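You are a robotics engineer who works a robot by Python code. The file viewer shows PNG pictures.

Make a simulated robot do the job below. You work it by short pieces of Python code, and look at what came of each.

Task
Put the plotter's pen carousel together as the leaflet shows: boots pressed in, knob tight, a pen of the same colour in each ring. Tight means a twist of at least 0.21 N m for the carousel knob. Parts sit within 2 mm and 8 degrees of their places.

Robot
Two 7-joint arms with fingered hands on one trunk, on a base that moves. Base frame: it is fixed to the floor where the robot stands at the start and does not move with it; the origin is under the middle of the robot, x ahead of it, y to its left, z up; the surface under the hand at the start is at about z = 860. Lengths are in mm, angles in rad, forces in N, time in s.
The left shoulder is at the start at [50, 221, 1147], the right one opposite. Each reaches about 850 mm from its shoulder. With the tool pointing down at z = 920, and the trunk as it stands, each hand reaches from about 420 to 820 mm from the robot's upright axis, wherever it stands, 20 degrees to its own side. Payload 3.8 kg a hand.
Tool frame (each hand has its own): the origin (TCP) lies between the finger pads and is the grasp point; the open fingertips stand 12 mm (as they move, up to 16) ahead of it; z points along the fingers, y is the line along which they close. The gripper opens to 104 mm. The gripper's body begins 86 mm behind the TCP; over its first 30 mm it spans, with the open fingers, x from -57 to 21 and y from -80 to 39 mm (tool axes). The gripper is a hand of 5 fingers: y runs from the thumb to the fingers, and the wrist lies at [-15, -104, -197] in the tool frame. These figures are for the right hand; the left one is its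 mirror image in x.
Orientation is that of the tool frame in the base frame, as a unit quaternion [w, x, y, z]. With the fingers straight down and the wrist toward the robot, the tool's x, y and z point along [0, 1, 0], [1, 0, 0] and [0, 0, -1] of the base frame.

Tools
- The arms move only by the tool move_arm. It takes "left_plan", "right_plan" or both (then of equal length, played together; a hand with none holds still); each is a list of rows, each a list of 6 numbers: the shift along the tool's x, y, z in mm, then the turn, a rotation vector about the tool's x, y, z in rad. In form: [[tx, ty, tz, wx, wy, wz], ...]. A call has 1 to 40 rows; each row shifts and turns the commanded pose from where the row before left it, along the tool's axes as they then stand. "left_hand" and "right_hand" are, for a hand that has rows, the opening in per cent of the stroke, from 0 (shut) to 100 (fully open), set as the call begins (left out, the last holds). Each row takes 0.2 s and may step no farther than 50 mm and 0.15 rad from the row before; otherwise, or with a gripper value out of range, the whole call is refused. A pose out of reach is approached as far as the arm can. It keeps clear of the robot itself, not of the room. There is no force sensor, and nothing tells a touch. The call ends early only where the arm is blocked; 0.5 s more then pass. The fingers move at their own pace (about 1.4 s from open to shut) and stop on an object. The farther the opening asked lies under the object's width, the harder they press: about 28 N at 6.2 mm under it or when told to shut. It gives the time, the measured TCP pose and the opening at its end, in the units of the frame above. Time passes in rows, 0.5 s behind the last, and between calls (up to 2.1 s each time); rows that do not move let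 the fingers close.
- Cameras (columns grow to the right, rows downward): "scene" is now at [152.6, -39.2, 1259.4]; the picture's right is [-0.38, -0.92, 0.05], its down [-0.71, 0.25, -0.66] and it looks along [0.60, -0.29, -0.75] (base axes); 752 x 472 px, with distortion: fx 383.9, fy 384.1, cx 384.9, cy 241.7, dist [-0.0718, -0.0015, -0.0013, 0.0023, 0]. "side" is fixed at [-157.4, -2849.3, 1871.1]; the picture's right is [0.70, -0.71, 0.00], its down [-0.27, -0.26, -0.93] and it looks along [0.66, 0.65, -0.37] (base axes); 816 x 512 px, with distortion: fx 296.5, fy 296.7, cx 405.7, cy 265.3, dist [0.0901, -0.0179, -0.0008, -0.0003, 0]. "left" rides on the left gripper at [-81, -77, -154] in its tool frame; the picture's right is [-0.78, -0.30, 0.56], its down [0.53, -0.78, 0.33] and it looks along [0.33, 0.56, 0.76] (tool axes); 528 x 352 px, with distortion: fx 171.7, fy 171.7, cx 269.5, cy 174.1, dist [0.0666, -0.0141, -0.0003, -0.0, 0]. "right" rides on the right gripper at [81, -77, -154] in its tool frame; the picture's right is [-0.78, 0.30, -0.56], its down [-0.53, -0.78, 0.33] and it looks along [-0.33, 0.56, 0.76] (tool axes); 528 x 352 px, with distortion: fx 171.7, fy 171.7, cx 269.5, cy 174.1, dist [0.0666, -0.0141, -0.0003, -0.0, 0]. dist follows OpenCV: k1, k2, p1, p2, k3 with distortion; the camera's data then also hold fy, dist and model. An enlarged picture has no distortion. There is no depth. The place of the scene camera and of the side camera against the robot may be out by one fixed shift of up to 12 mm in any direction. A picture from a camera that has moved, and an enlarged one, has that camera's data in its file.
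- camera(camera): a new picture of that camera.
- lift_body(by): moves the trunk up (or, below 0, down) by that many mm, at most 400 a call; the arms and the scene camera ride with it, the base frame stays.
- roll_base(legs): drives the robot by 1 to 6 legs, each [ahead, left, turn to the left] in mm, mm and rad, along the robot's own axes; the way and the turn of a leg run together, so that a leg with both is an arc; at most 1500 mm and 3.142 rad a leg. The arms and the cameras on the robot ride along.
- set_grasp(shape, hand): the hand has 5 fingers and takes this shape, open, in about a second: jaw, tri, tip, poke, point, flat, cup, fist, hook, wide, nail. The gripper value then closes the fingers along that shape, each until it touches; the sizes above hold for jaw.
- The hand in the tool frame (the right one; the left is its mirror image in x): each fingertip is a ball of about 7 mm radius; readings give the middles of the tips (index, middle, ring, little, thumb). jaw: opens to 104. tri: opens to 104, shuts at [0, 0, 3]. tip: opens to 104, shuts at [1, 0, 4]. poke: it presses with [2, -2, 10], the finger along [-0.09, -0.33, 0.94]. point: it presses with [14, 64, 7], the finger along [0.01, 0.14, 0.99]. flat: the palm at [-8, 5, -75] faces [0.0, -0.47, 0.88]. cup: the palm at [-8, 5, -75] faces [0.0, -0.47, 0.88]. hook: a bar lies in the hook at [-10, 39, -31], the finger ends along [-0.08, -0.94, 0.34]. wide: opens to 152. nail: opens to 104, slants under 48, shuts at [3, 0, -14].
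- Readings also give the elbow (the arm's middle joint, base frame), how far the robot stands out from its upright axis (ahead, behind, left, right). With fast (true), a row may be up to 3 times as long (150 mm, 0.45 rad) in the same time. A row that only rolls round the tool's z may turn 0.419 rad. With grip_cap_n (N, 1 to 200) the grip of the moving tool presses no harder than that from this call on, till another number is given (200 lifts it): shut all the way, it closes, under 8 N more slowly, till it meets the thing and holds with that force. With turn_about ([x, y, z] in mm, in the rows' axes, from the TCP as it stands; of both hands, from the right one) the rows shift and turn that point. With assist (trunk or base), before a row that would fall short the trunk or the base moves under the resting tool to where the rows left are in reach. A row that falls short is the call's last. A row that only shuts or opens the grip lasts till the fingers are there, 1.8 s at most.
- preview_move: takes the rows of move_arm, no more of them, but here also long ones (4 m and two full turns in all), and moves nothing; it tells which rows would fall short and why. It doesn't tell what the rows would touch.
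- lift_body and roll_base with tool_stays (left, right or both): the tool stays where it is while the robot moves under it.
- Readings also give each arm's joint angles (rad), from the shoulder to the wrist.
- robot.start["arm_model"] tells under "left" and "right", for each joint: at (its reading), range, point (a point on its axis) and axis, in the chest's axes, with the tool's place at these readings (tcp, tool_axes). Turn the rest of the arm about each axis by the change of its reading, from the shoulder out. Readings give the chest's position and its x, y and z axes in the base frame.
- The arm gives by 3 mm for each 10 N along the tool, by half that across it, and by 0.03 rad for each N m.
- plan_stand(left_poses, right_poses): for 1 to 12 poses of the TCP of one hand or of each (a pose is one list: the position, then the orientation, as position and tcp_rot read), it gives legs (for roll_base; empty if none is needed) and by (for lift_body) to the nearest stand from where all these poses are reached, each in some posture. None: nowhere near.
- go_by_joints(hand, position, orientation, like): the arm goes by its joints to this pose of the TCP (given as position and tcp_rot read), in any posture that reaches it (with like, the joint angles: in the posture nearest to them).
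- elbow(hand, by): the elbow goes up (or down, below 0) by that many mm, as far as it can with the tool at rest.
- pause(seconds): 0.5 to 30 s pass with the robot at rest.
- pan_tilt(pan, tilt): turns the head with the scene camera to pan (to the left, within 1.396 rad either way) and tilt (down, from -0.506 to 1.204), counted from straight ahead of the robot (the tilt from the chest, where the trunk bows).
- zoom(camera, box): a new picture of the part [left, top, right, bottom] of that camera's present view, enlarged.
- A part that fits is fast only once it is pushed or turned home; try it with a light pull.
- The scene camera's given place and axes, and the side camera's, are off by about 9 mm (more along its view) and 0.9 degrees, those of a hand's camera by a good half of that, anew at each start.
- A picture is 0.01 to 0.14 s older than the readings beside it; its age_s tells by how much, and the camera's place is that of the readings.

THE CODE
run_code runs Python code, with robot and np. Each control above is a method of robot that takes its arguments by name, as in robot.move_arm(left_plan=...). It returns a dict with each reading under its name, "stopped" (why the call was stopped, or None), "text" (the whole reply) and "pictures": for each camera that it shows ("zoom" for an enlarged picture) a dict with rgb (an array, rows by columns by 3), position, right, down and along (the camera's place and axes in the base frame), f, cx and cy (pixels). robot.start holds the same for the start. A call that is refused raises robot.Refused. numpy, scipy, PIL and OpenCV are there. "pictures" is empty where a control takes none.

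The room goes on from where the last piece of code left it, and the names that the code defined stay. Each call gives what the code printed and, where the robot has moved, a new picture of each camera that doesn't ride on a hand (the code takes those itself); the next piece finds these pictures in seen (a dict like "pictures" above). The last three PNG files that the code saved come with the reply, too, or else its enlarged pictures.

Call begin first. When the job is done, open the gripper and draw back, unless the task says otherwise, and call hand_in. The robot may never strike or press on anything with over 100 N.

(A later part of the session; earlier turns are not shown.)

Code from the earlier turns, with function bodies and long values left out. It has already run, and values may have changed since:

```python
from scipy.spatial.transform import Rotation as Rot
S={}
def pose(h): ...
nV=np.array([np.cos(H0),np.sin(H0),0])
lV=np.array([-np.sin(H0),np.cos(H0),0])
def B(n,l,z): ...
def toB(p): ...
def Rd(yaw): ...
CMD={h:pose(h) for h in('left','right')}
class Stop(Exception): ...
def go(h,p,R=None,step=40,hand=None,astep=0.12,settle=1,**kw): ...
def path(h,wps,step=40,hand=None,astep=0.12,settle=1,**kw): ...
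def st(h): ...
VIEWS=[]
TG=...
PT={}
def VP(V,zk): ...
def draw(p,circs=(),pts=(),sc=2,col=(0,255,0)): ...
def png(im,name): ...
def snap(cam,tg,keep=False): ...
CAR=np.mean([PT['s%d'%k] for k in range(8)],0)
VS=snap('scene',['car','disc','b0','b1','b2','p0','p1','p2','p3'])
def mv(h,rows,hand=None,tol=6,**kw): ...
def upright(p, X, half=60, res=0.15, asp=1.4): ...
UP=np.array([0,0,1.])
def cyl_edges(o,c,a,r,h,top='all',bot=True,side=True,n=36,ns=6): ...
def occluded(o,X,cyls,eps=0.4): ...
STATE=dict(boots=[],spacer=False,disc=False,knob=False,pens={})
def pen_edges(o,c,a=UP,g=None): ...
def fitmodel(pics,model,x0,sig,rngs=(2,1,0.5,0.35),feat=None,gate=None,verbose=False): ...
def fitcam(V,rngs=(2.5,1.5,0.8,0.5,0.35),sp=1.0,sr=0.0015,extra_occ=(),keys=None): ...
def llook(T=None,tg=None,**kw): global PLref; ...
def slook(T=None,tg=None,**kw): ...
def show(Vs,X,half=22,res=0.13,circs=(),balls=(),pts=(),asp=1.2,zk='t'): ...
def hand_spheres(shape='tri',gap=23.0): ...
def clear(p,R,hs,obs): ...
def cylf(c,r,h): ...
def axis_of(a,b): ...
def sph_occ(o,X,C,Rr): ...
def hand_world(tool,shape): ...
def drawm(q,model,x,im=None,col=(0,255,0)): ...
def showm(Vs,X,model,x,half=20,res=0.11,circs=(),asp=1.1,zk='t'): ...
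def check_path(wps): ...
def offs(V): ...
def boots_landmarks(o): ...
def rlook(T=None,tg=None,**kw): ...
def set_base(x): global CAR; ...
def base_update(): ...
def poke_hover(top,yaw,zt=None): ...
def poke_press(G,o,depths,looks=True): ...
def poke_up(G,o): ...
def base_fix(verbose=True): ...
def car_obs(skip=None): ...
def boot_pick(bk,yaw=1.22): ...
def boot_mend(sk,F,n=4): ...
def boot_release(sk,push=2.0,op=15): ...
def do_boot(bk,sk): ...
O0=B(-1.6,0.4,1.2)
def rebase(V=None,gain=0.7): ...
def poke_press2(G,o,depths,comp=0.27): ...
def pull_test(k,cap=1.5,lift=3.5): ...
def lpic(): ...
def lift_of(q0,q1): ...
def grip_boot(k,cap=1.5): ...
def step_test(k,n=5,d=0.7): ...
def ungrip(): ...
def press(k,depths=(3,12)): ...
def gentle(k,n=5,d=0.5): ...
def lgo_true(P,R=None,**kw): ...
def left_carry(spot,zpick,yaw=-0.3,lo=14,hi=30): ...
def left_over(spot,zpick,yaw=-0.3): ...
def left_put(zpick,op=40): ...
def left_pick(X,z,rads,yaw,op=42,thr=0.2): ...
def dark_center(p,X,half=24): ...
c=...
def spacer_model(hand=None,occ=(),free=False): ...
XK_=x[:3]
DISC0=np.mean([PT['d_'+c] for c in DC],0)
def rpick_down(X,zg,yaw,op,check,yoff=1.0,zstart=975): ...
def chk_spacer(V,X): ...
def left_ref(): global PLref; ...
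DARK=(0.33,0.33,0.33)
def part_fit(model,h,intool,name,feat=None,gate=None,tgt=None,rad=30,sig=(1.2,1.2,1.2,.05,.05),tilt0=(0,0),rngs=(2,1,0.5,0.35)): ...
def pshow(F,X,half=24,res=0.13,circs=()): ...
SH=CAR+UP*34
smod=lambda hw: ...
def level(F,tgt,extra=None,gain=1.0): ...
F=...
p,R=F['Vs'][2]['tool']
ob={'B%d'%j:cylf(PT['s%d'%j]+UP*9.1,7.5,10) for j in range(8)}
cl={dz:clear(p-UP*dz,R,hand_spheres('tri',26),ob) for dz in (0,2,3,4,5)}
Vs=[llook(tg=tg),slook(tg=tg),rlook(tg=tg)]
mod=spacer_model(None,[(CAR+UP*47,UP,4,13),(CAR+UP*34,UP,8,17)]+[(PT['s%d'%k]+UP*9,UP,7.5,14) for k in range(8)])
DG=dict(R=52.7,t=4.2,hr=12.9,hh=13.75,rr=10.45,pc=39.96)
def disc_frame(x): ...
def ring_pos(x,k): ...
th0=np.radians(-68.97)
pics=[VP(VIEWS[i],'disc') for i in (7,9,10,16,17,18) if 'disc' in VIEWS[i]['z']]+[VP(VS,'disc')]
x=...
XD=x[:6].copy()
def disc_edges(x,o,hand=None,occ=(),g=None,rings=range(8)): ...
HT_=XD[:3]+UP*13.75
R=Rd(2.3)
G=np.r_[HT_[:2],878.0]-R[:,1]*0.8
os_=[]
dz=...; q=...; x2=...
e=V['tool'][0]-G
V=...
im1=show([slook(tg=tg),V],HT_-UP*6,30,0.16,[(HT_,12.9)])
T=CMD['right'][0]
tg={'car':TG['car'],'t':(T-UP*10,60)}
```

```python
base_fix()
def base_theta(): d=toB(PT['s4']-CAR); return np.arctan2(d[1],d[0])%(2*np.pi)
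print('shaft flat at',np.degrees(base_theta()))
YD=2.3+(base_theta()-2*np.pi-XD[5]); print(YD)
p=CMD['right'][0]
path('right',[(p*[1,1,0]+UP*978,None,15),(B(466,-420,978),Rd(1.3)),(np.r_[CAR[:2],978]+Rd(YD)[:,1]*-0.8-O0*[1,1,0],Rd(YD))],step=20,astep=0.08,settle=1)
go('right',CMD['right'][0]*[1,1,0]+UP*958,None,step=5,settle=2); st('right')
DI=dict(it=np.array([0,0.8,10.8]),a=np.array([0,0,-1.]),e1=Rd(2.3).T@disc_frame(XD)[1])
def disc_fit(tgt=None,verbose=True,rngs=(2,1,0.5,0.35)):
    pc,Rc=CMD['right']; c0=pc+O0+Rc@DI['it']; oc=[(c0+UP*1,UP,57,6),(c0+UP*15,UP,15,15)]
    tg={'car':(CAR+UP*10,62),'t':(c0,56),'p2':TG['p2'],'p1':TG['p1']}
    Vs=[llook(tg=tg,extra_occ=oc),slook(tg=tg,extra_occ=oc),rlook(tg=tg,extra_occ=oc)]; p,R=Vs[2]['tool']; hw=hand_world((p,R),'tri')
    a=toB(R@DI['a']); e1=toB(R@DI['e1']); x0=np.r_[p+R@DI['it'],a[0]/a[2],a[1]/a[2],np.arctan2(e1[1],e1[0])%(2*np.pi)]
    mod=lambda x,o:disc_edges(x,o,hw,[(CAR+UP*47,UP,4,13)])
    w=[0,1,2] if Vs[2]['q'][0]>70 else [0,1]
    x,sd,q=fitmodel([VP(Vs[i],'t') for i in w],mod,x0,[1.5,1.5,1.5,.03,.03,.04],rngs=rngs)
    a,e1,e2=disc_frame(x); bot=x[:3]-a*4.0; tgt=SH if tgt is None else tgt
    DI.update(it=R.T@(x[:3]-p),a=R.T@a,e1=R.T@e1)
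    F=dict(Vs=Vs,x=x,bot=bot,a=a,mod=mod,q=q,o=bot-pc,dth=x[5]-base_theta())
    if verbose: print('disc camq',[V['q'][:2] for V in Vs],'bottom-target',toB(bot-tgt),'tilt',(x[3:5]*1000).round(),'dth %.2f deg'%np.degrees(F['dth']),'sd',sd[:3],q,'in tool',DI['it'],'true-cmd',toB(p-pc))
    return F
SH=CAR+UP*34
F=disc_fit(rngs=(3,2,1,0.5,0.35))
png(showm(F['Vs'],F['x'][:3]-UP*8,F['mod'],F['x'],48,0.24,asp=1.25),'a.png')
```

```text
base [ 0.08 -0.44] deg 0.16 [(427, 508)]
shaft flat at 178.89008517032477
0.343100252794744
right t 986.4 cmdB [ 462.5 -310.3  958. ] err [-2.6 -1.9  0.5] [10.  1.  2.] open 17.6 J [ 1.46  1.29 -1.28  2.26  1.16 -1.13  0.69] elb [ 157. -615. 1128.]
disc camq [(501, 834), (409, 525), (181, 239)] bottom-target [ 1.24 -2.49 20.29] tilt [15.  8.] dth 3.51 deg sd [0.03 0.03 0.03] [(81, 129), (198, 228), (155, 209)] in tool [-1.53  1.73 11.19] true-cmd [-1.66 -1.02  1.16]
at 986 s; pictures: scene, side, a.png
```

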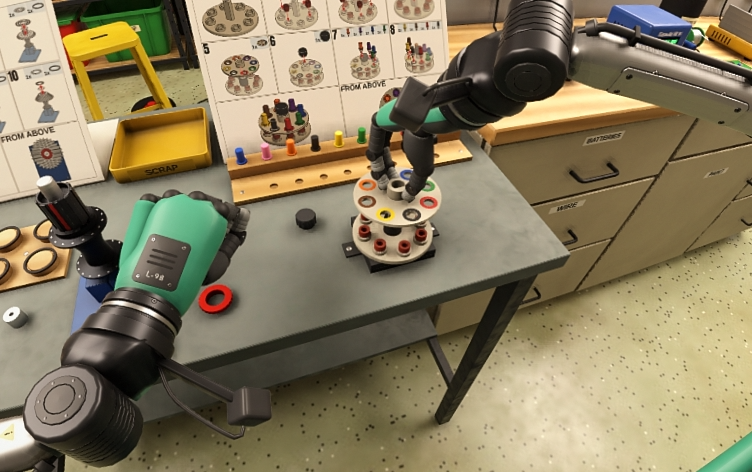

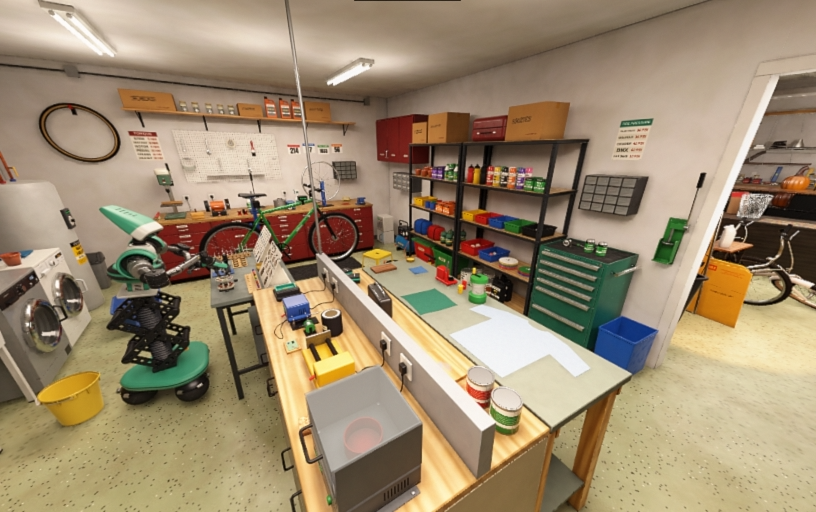

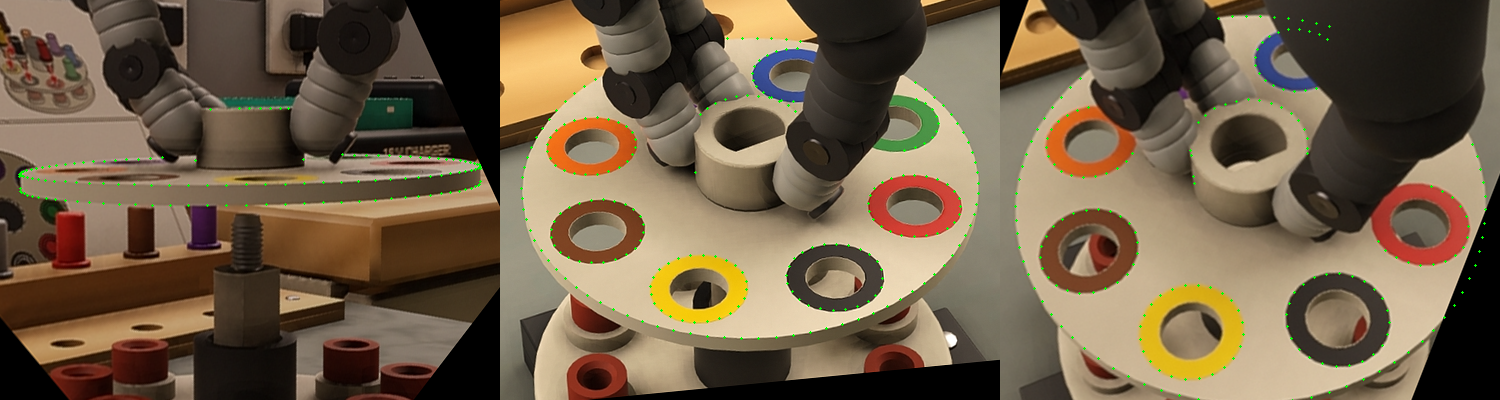

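```python
def Rz(a): return Rot.from_rotvec([0,0,a]).as_matrix()
p,R=level(F,SH+UP*17-nV*1.2,Rz(-F['dth'])); go('right',p,R,step=2,astep=0.03,settle=2); F=disc_fit()
p,R=level(F,SH+UP*15.5-nV*1.2,Rz(-0.7*F['dth']),0.7); go('right',p,R,step=2,settle=0)
go('right',p-UP*11.5,R,step=2,settle=2); F=disc_fit(); os_=[F['o']]
go('right',SH+UP*2.5-np.mean(os_,0),None,step=1.5,settle=2); F=disc_fit(); os_.append(F['o'])
def dshow(F): return showm(F['Vs'],SH+UP*6,F['mod'],F['x'],26,0.14,asp=1.2)
png(dshow(F),'a.png')
```

```text
disc camq [(495, 834), (386, 496), (163, 224)] bottom-target [-0.83  0.88 17.3 ] tilt [ 2. -9.] dth -0.24 deg sd [0.03 0.03 0.03] [(79, 129), (191, 223), (149, 206)] in tool [-1.41  1.85 11.31] true-cmd [-1.41 -0.22  1.54]
disc camq [(456, 801), (339, 431), (144, 191)] bottom-target [-1.45 -0.34  3.83] tilt [-4.  1.] dth -0.49 deg sd [0.03 0.02 0.03] [(181, 277), (178, 225), (153, 206)] in tool [-1.2  1.8 11. ] true-cmd [-1.62 -0.67  1.04]
disc camq [(464, 785), (343, 433), (141, 195)] bottom-target [-0.26  0.87  2.25] tilt [-8.  3.] dth -2.83 deg sd [0.03 0.03 0.03] [(184, 279), (194, 225), (87, 206)] in tool [-0.96  1.6  11.57] true-cmd [-1.61  0.04  1.38]
at 991 s; pictures: scene, side, a.png
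```

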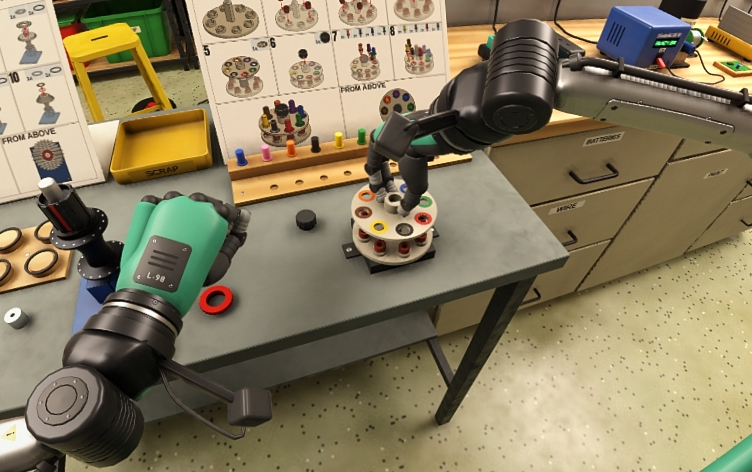

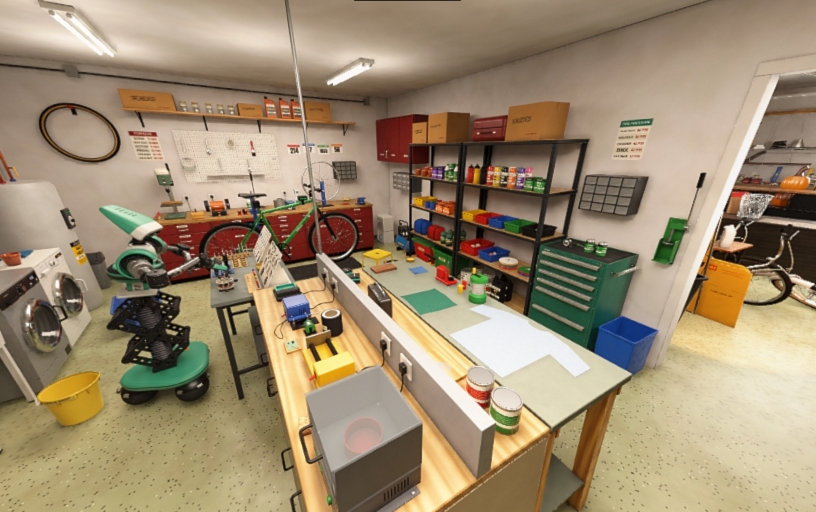

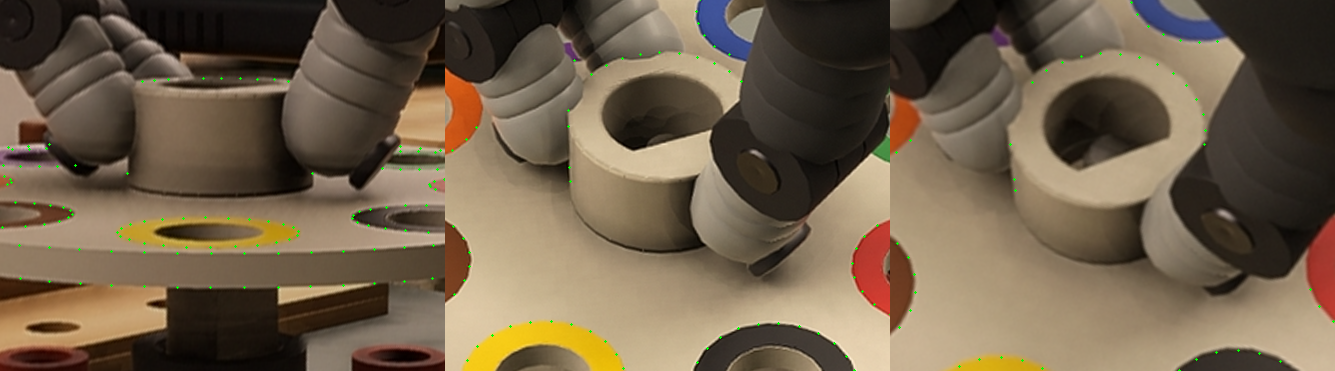

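```python
def disc_step(F,z,g=0.8):
    e=F['bot']-SH; p,R=level(F,SH+UP*z+(1-g)*e*[1,1,0],Rz(-g*F['dth']),0.6*g); go('right',p,R,step=1.0,astep=0.02,settle=1); return disc_fit()
F=disc_step(F,1.5); F=disc_step(F,1.2)
F=disc_step(F,-2.0,0.6)
png(dshow(F),'a.png')
```

```text
disc camq [(458, 781), (334, 420), (138, 193)] bottom-target [ 0.05 -0.26  0.93] tilt [-35. -11.] dth 1.06 deg sd [0.03 0.02 0.02] [(186, 275), (191, 226), (161, 207)] in tool [-1.17  1.79 11.4 ] true-cmd [-1.93 -0.35  0.63]
disc camq [(446, 790), (330, 422), (136, 189)] bottom-target [1.45 0.08 1.83] tilt [-14.  -9.] dth 0.38 deg sd [0.03 0.03 0.03] [(191, 279), (187, 228), (92, 206)] in tool [-1.04  1.73 11.59] true-cmd [-0.31 -0.37  1.49]
disc camq [(452, 755), (313, 387), (131, 178)] bottom-target [ 0.02 -0.46 -2.05] tilt [-17. -23.] dth 0.40 deg sd [0.03 0.02 0.02] [(190, 278), (187, 226), (145, 204)] in tool [-1.13  2.05 11.72] true-cmd [-1.29 -0.97  1.57]
at 993 s; pictures: scene, side, a.png
```

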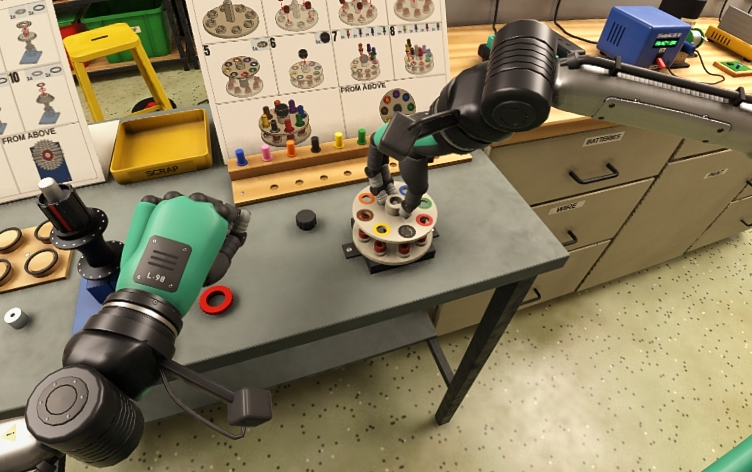

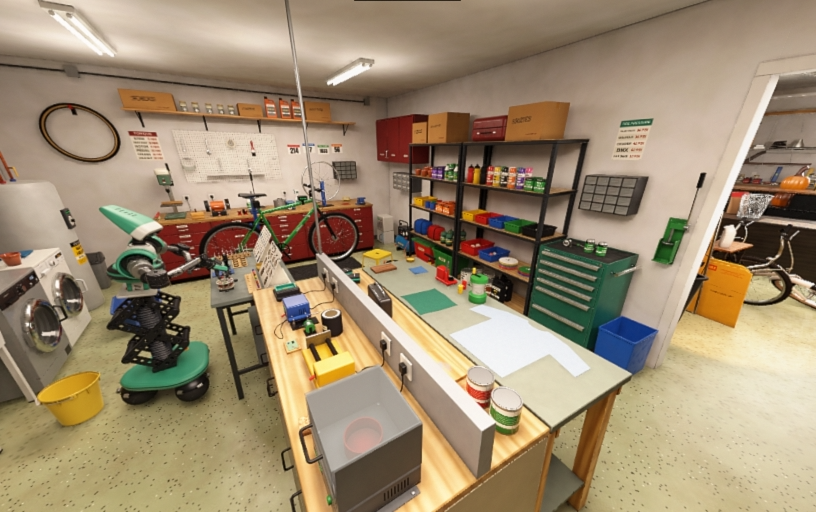

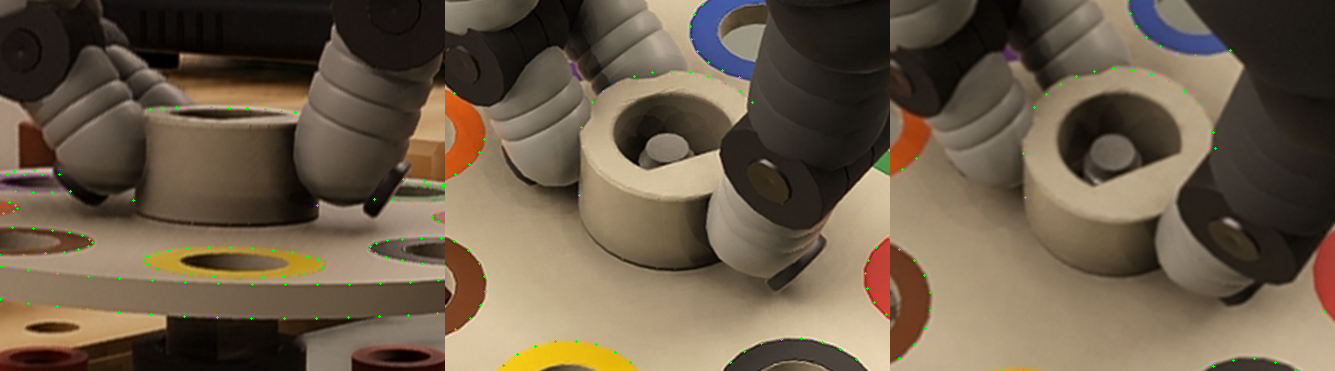

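```python
for z in (-5,-9,-13,-17.6):
    z=max(z,F['bot'][2]-SH[2]-5.0); F=disc_step(F,z,0.6)
    if F['bot'][2]-SH[2]>z+2.2: print('not following'); break
png(showm(F['Vs'],F['x'][:3],F['mod'],F['x'],48,0.24,asp=1.25),'a.png')
```

```text
disc camq [(456, 722), (279, 365), (122, 168)] bottom-target [ 0.05 -0.14 -4.7 ] tilt [-1.  2.] dth -0.03 deg sd [0.03 0.02 0.02] [(201, 275), (192, 225), (142, 205)] in tool [-1.17  1.98 11.54] true-cmd [-1.07 -0.72  1.71]
disc camq [(416, 679), (244, 349), (115, 166)] bottom-target [-0.53 -0.21 -9.17] tilt [-7.  5.] dth 0.22 deg sd [0.03 0.03 0.02] [(210, 271), (166, 223), (129, 206)] in tool [-1.4   2.36 11.68] true-cmd [-2.08 -0.74  1.69]
disc camq [(378, 621), (241, 343), (113, 166)] bottom-target [ -0.03  -0.32 -12.99] tilt [13. 10.] dth 0.44 deg sd [0.04 0.03 0.03] [(212, 271), (148, 223), (77, 205)] in tool [-1.55  2.46 11.51] true-cmd [-2.   -0.81  1.53]
disc camq [(329, 547), (246, 331), (117, 166)] bottom-target [  0.05  -0.03 -16.87] tilt [3. 3.] dth 0.04 deg sd [0.03 0.03 0.03] [(209, 269), (174, 219), (85, 203)] in tool [-1.48  2.35 11.12] true-cmd [-1.84 -0.81  1.85]
at 998 s; pictures: scene, side, a.png
```

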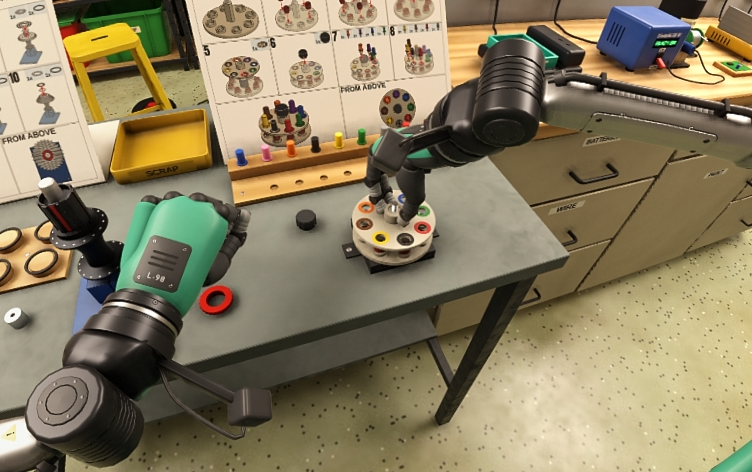

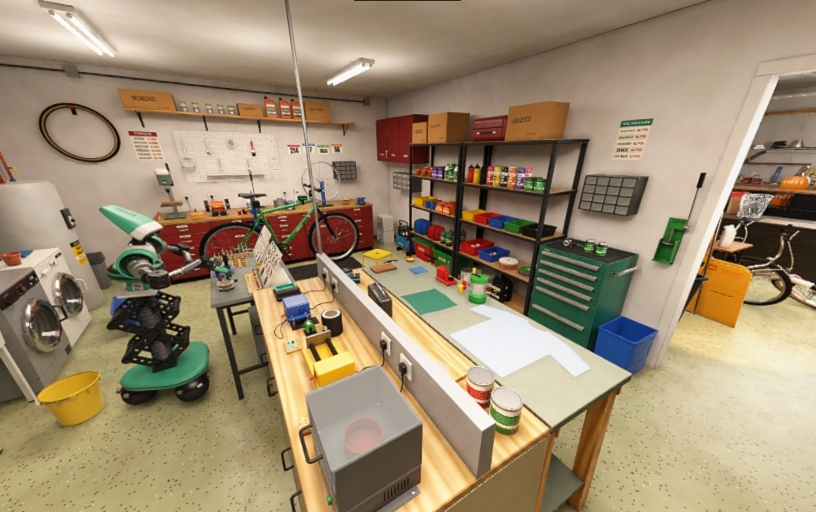

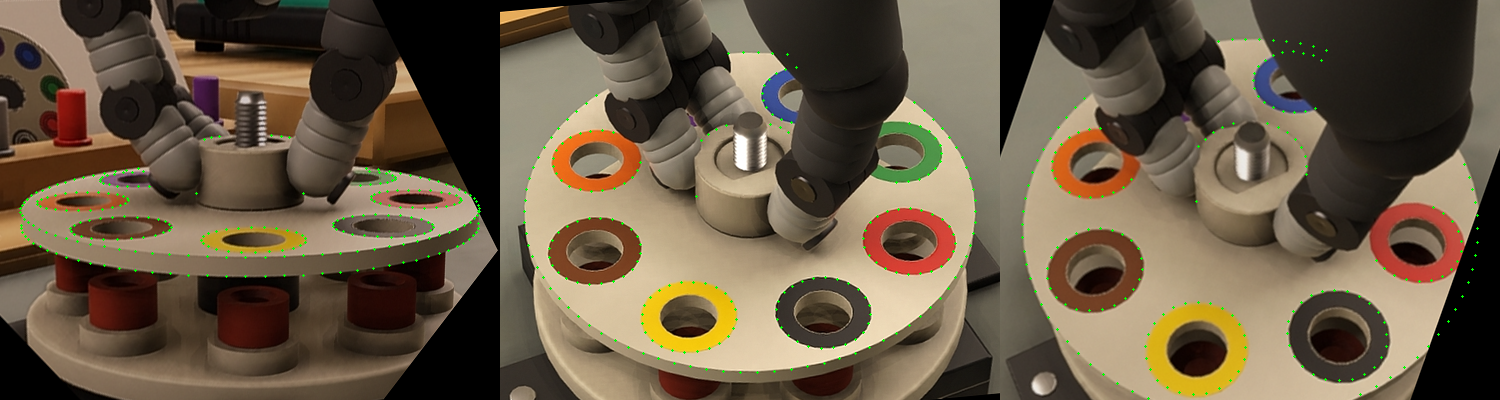

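```python
go('right',CMD['right'][0]-UP*2.0,None,step=1.0,settle=2); go('right',CMD['right'][0]+UP*2.0,None,step=1.0,settle=0)
mv('right',[[0]*6]*3,hand=34)
path('right',[(CMD['right'][0]+UP*35,None,6),(CMD['right'][0]*[1,1,0]+UP*990,None,20),(B(520,-240,990),Rd(1.0))],settle=2)
XD=F['x'].copy(); XD[3:5]=0
STATE['disc']=True; STATE['pens']={}; STATE['knob']=None
def disc_cyls():
    cy=[(XD[:3]+UP*13.4,UP,12.6,13.4),(CAR+UP*47,UP,4,13)]
    if STATE['knob'] is not None: cy.append((STATE['knob'],UP,14.6,19))
    for c,k in STATE['pens'].items(): cy+=[(ring_pos(XD,k)+UP*23,UP,5.7,23),(ring_pos(XD,k)+UP*2,UP,8.1,2)]
    return cy
def scene_cyls():
    return disc_cyls()+[(XD[:3]-UP*0.35,UP,53.6,3.3),(CAR+UP*17,UP,12.4,22)]+[(PT['s%d'%k]+UP*9.0,UP,7.3,10) for k in range(8)]+[(PT['s%d'%k],UP,9.35,5) for k in range(8)]
def top_landmarks(o):
    E=[disc_edges(XD,o)]
    for c,k in STATE['pens'].items(): E.append(pen_edges(o,ring_pos(XD,k)+UP*STATE.get('pen_h',23.1)))
    return tuple(np.concatenate(x) for x in zip(*E))
STATE['more']=[top_landmarks]
def disc_fix(verbose=True):
    global XD,CAR
    tg={'car':TG['car'],'p0':TG['p0'],'p1':TG['p1'],'p2':TG['p2'],'p3':TG['p3']}
    V3=snap('scene',tg); V3['d']=np.zeros(6); keep=STATE['more']; STATE['more']=[]
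    try: fitcam(V3,rngs=(1.5,0.8,0.5,0.35),sp=0.7,sr=0.001)
    finally: STATE['more']=keep
    hw=hand_world(pose('right'),S['right_shape'] if S['right_shape'] in('tri','tip') else 'tip'); best=None
    for dth in (0,0.025,-0.025):
        x,sd,q=fitmodel([VP(V3,'car')],lambda x,o:disc_edges(x,o,hw,disc_cyls()[1:]),XD+[0,0,0,0,0,dth],[.6,.6,.02,.001,.001,.04],rngs=(1.5,0.8,0.5,0.35))
        if best is None or q[0][0]>best[1][0][0]: best=(x,q)
        if q[0][0]>0.6*q[0][1]: break
    x,q=best
    if verbose: print('disc moved',toB(x[:3]-XD[:3]),'deg %.2f'%np.degrees(x[5]),q,V3['q'])
    if q[0][0]>0.4*q[0][1]:
        XD=np.r_[x[:2],XD[2],0,0,x[5]]; CAR=np.r_[x[:2],CAR[2]]
        for k in range(8): PT['s%d'%((k+4)%8)]=np.r_[ring_pos(XD,k)[:2],CAR[2]]
        STATE['seeds']=[(ring_pos(XD,k),[(10.75,1)],'min','car') for k in range(8) if k not in STATE['pens'].values()]
    return V3
TG['car']=(CAR+UP*22,60)
V3=disc_fix(); VL=llook(tg={'car':TG['car'],'p2':TG['p2']}); VR=rlook(tg={'car':TG['car'],'kn':(XK_,25)}); print(VL['q'],VR['q']); rebase(VR)
x,sd,q=fitmodel([VP(V,'car') for V in (VL,V3,VR)],disc_edges,XD,[1,1,1,.02,.02,.03]); print(toB(x[:3]-XD[:3]),x[3:5]*1000,q,'disc top above sockets',x[2]-CAR[2])
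png(draw(upright(VP(VL,'car'),CAR+UP*20,42,0.14,1.6),[(CAR+UP*47,2.8),(XD[:3]+UP*13.75,12.9)],sc=1),'a.png')
png(draw(upright(VP(VR,'kn'),XK_,22,0.14,1.2),[(XK_,13)],sc=1),'b.png')
```

```text
disc moved [-0.28 -0.17  0.  ] deg 180.70 [(260, 304)] (321, 396, 0.09)
(406, 619, 0.12) (272, 311, 0.08)
rebase [-0.78 -1.21 -0.77] (272, 311, 0.08)
[-0.03  0.02  0.05] [-1.97  0.77] [(240, 318), (272, 307), (265, 309)] disc top above sockets 21.179497143782896
at 1005 s; pictures: scene, side, a.png, b.png
```

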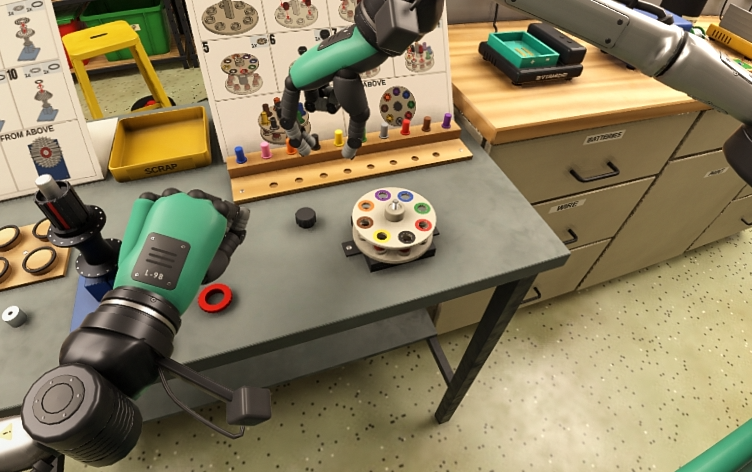

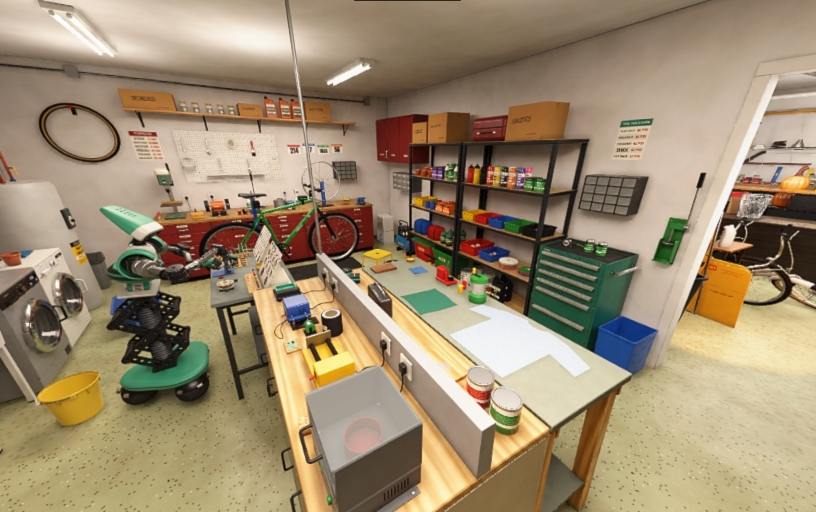

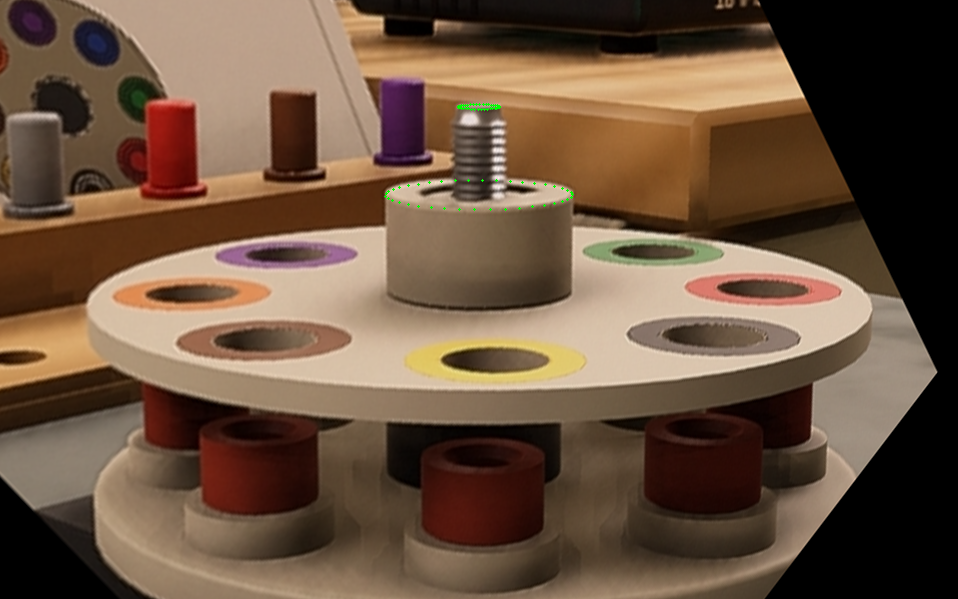

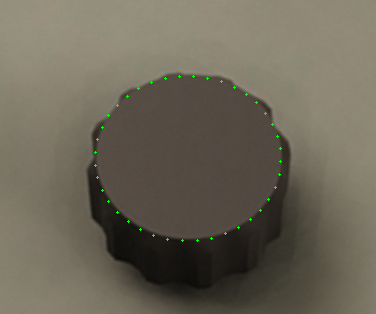

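```python
def chk_knob(V,X):
    hw=hand_world(V['tool'],'tri')
    def mod(x,o):
        X_,T,O,K=cyl_edges(o,x[:3],UP,13.0,0,bot=False,side=False,n=60); m=~sph_occ(o,X_,*hw); return X_[m],T[m],O[m]
    x,sd,q=fitmodel([VP(V,'t')],mod,X,[1.5,1.5,.02],rngs=(1.5,0.8,0.5,0.35)); return x if q[0][0]>0.4*q[0][1] else None
V,G=rpick_down(XK_,XK_[2]-5.0,1.2,40,chk_knob)
im1=show([slook(XK_),V],XK_-UP*8,24,0.14,[(XK_,13)]); png(im1,'a.png')
mv('right',[[0]*6]*5,hand=0,grip_cap_n=12); print(S['right_opening'],S['right_fingertips'])
path('right',[(CMD['right'][0]+UP*15,None,5),(CMD['right'][0]*[1,1,0]+UP*975,None,20)]); print(S['right_opening']); assert S['right_opening']>14
path('right',[(np.r_[CAR[:2],975]-O0,Rd(1.3)),(np.r_[CAR[:2],958]-O0,Rd(1.3),6)],step=25,settle=2)
T=CMD['right'][0]; tg={'car':TG['car'],'t':(T-UP*8,30)}; Vs=[llook(tg=tg),slook(tg=tg),rlook(tg=tg)]; p,R=Vs[2]['tool']; c=p+R@[0,0.5,-5]
png(show(Vs,T-UP*10,24,0.11,[(c,13),(c-UP*19,11)],asp=1.0),'b.png')
```

```text
45 (97, 256, 0.25) part [0.36 0.15 0.  ] off [-1.03 -0.32  0.53]
28 (1, 12, 0.87) part [1.08 0.68 0.  ] off [-0.97  0.77  1.57]
17 (3, 5, 0.04) part [-0.43 -0.22 -0.  ] off [-2.1  -0.41  1.34]
Traceback (most recent call last):
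  File "code108", line 7, in <module>
    V,G=rpick_down(XK_,XK_[2]-5.0,1.2,40,chk_knob)
        ~~~~~~~~~~^^^^^^^^^^^^^^^^^^^^^^^^^^^^^^^^
  File "code95", line 12, in rpick_down
    go('right',G-o,None,step=5); V=rlook(tg={'car':TG['car'],'t':(X,25),'p':(B(655,toB(X)[1],900),70)}); e=V['tool'][0]-G; Y=check(V,X)
                                   ~~~~~^^^^^^^^^^^^^^^^^^^^^^^^^^^^^^^^^^^^^^^^^^^^^^^^^^^^^^^^^^^^^^^
  File "code56", line 30, in rlook
    V['d']=d.copy(); q=fitcam(V,rngs=rn,**kw)
                       ~~~~~~^^^^^^^^^^^^^^^^
  File "code35", line 29, in fitcam
    e=np.concatenate(es); J=np.vstack(Js); sg=max(0.12,rng/5); dx=np.zeros(6)
ValueError: need at least one array to concatenate
at 1010 s; pictures: scene, side, 3415_zoom.png, 3418_zoom.png, 3419_zoom.png
```

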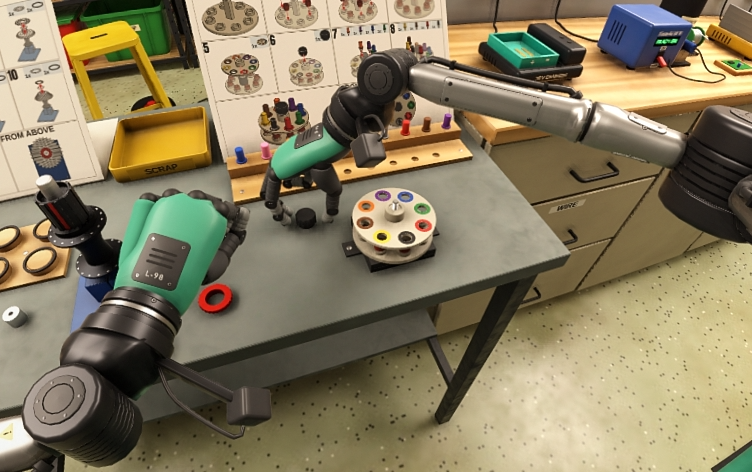

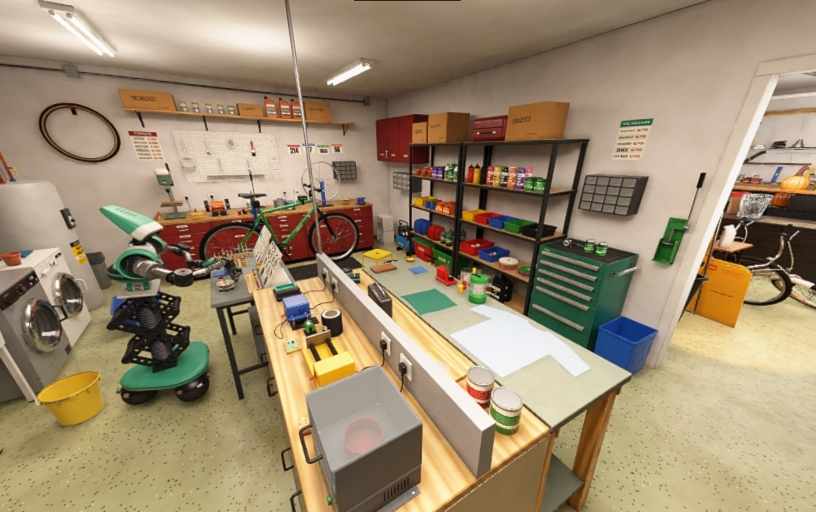

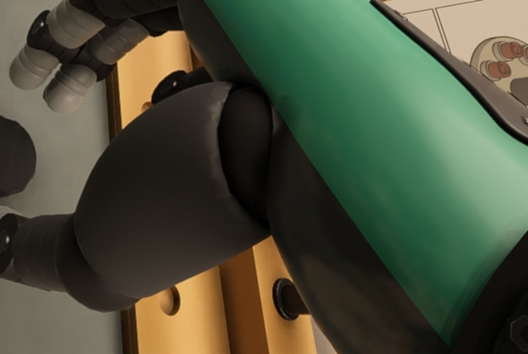

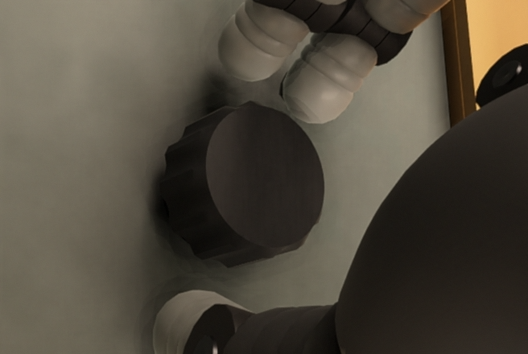

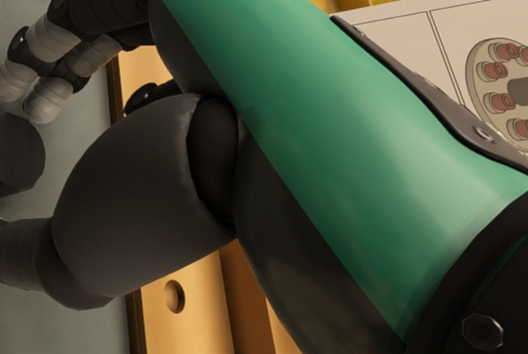

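```python
import inspect
print(pose('right'))
```

```text
(array([ 465.9, -325.3,  877.3]), array([[-0.82,  0.57, -0.01],
       [ 0.57,  0.82,  0.  ],
       [ 0.01, -0.  , -1.  ]]))
at 1010 s; pictures: none, as the robot has not moved
```

```python
_fitcam0=fitcam
def fitcam(V,**kw):
    try: return _fitcam0(V,**kw)
    except ValueError:
        V['d']=V.get('d',np.zeros(6)); V['q']=(0,0,9.9); return V['q']
mv('right',[[0]*6]*5,hand=0,grip_cap_n=12); st('right')
V=snap('right',{'t':(XK_,40)}); V['d']=np.zeros(6)
V2=snap('scene',{'t':(XK_,40)}); V2['d']=np.zeros(6)
png(show([V,V2],XK_-UP*5,half=30,res=0.15,circs=[(XK_,13)]),'a.png')
```

```text
right t 1012.3 cmdB [ 530.6 -207.1  875.5] err [-1.7 -0.7  2.1] [ 3.  8. -2.] open 23.5 J [ 1.38  0.81 -1.35  1.66  1.62 -0.98 -0.45] elb [ 263. -532. 1081.]
at 1012 s; pictures: scene, side, a.png
```

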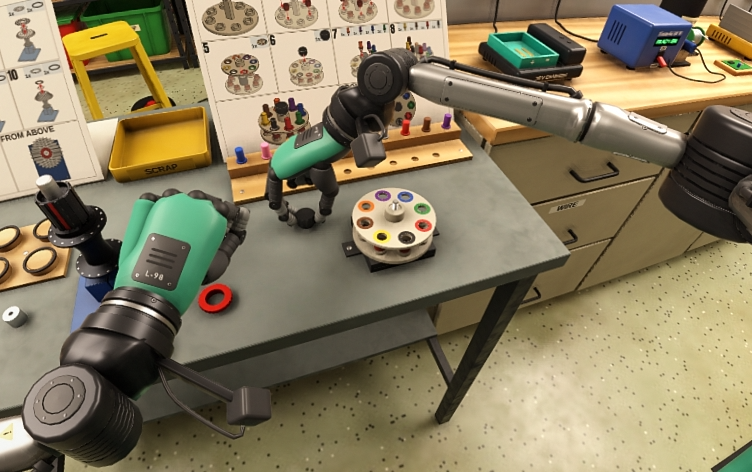

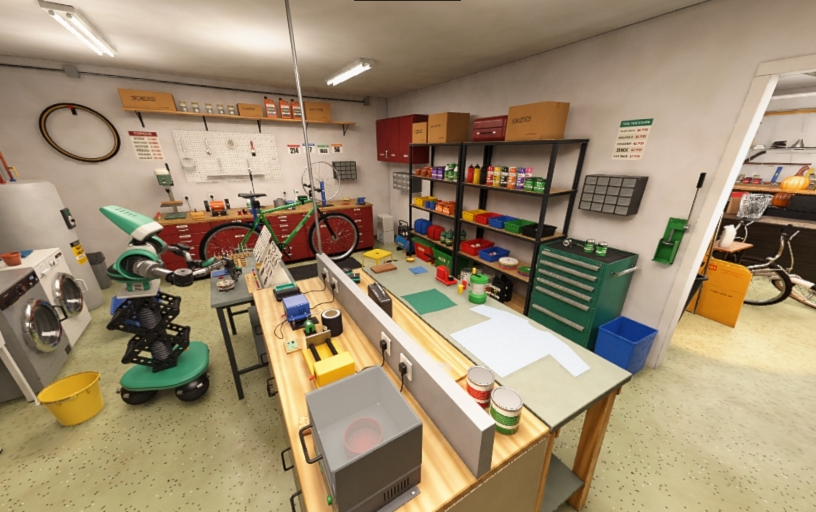

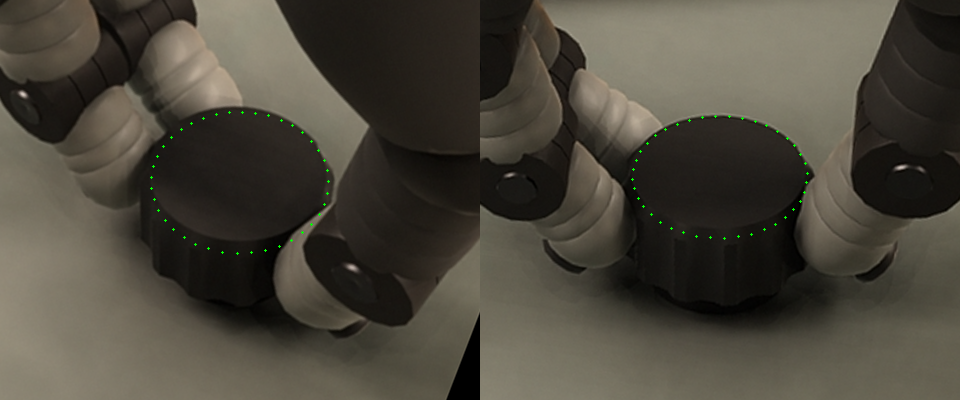

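```python
p,R=CMD['right']
go('right',p+UP*12,None,step=6); go('right',np.r_[p[:2],975],None,step=25); st('right')
Rk=Rd(2.0)
wps=[(np.r_[CAR[:2],975]-O0-Rk[:,1]*1.0,Rk)]
check_path(wps+[(np.r_[CAR[:2],935],Rk)]); path('right',wps,step=20,settle=2)
go('right',np.r_[CMD['right'][0][:2],960],None,step=10,settle=2); st('right')
T=CMD['right'][0]; tg={'car':TG['car'],'t':(T-UP*8,34)}
Vs=[llook(tg=tg),slook(tg=tg),rlook(tg=tg)]; print([V['q'] for V in Vs])
png(show(Vs,T-UP*12,half=28,res=0.14,asp=1.0,circs=[(CAR+UP*47,4)]),'a.png')
```

```text
right t 1014.6 cmdB [ 530.6 -207.1  975. ] err [-1.9 -0.9  0.7] [ 4.  4. -2.] open 23.4 J [ 1.54  0.81 -1.27  1.69  1.71 -1.15 -0.38] elb [ 270. -534. 1117.]
right t 1017.3 cmdB [ 463.4 -311.1  960. ] err [-1.  -0.7 -0.2] [ 4.  1. -2.] open 22.5 J [ 1.43  0.95 -1.17  1.61  2.05 -1.6  -1.32] elb [ 237. -564. 1106.]
[(343, 563, 0.13), (236, 264, 0.08), (179, 228, 0.08)]
at 1017 s; pictures: scene, side, a.png
```

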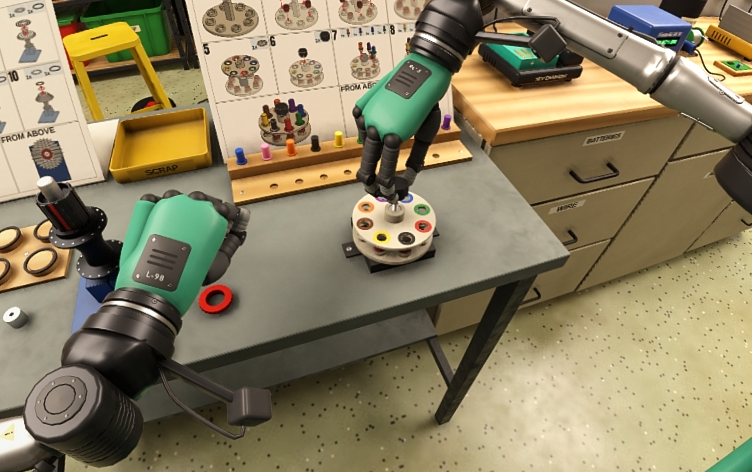

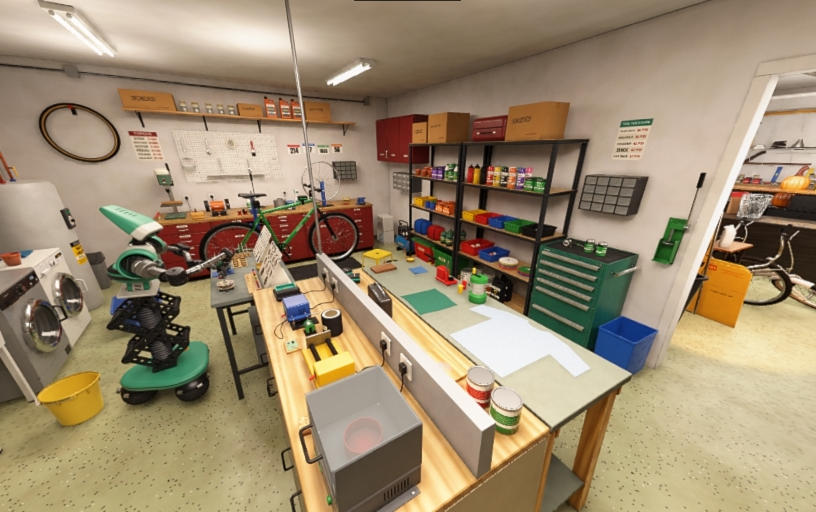

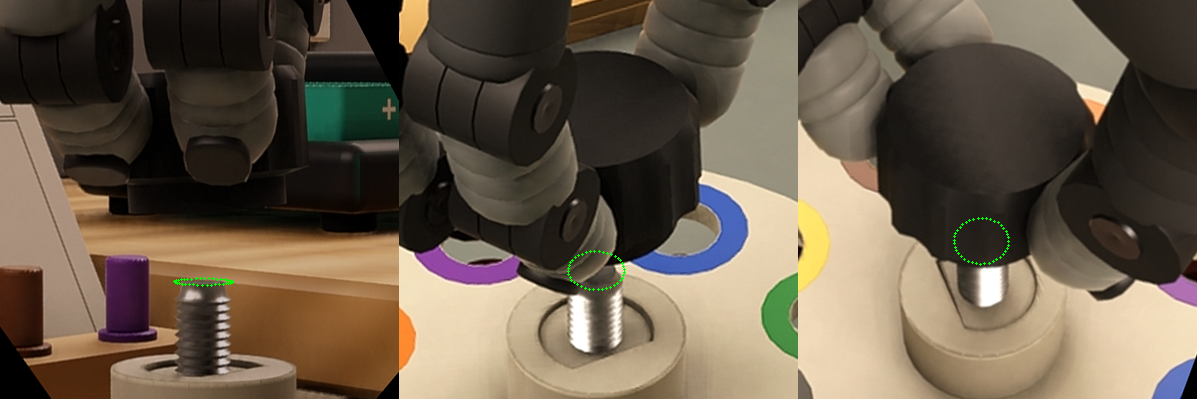

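```python
def knob_model(hand=None,rc=10.9,rt=13.0):
    def f(x,o):
        a=axis_of(x[3],x[4]); c=x[:3]
        E=[cyl_edges(o,c,a,rt,0,top='back',bot=False,side=False,n=60),cyl_edges(o,c-a*15.3,a,rc,3.7,top=None,n=60,ns=5)]
        X,T,O,K=[np.concatenate(z) for z in zip(*E)]
        m=~occluded(o,X,[(c-a*0.8,a,12.8,14),(c-a*2,a,14.4,13)])|(np.arange(len(X))<len(E[0][0]))
        if hand is not None: m&=~sph_occ(o,X,*hand)
        return X[m],T[m],O[m]
    return f
F=part_fit(knob_model,19,(0,1,-4),'knob',rad=34)
png(pshow(F,F['x'][:3]-UP*12,half=24,res=0.12),'a.png')
```

```text
knob camq [(339, 563), (237, 264), (177, 228)] bottom-target [ 0.15 -0.54 57.28] tilt [33. 23.] sd [0.09 0.1  0.04] [(33, 43), (21, 22), (24, 32)] in tool [-0.98  1.72 -5.24] true-cmd [-1.43 -0.74  0.67]
at 1017 s; pictures: a.png
```

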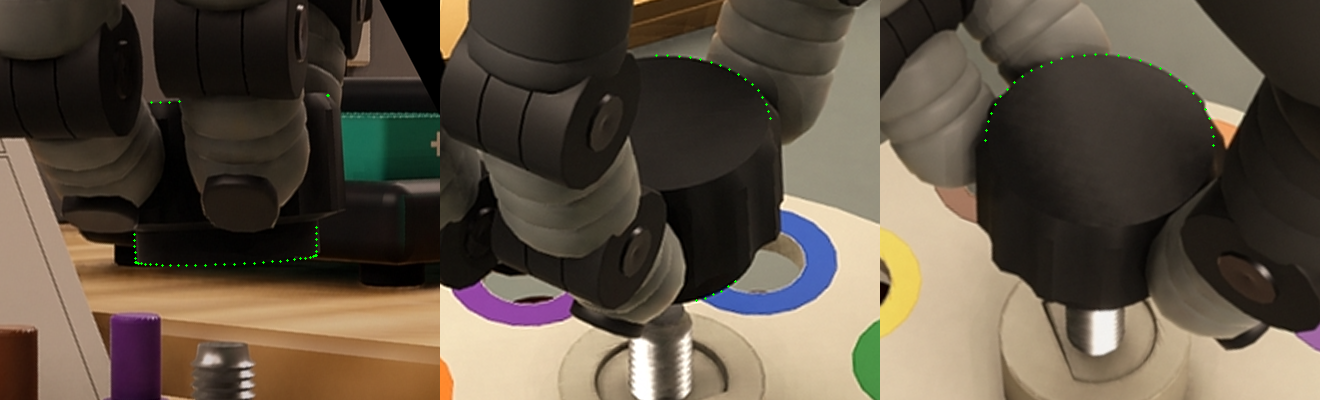

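```python
V3=disc_fix()
p1,R1=level(F,CAR+UP*52); go('right',p1,R1,step=4,settle=2)
F=part_fit(knob_model,19,R1.T@(R1@F['it']),'knob',rad=34)
F2=part_fit(knob_model,19,F['it'],'knob',rad=34)
png(pshow(F,F['x'][:3]-UP*17,half=24,res=0.12,circs=[(CAR+UP*46.5,3)]),'a.png')
```

```text
disc moved [ 0.06 -0.    0.  ] deg 180.64 [(234, 268)] (247, 339, 0.09)
knob camq [(335, 563), (227, 252), (168, 221)] bottom-target [ 0.38 -0.31 52.8 ] tilt [ 23. -21.] sd [0.07 0.07 0.04] [(41, 44), (17, 20), (26, 33)] in tool [-1.03  1.08 -5.49] true-cmd [-0.93 -0.92  1.16]
knob camq [(339, 563), (228, 252), (168, 221)] bottom-target [ 0.37 -0.29 52.81] tilt [ 23. -21.] sd [0.07 0.07 0.04] [(43, 44), (17, 20), (26, 33)] in tool [-1.02  1.1  -5.5 ] true-cmd [-0.93 -0.91  1.16]
at 1018 s; pictures: scene, side, a.png
```

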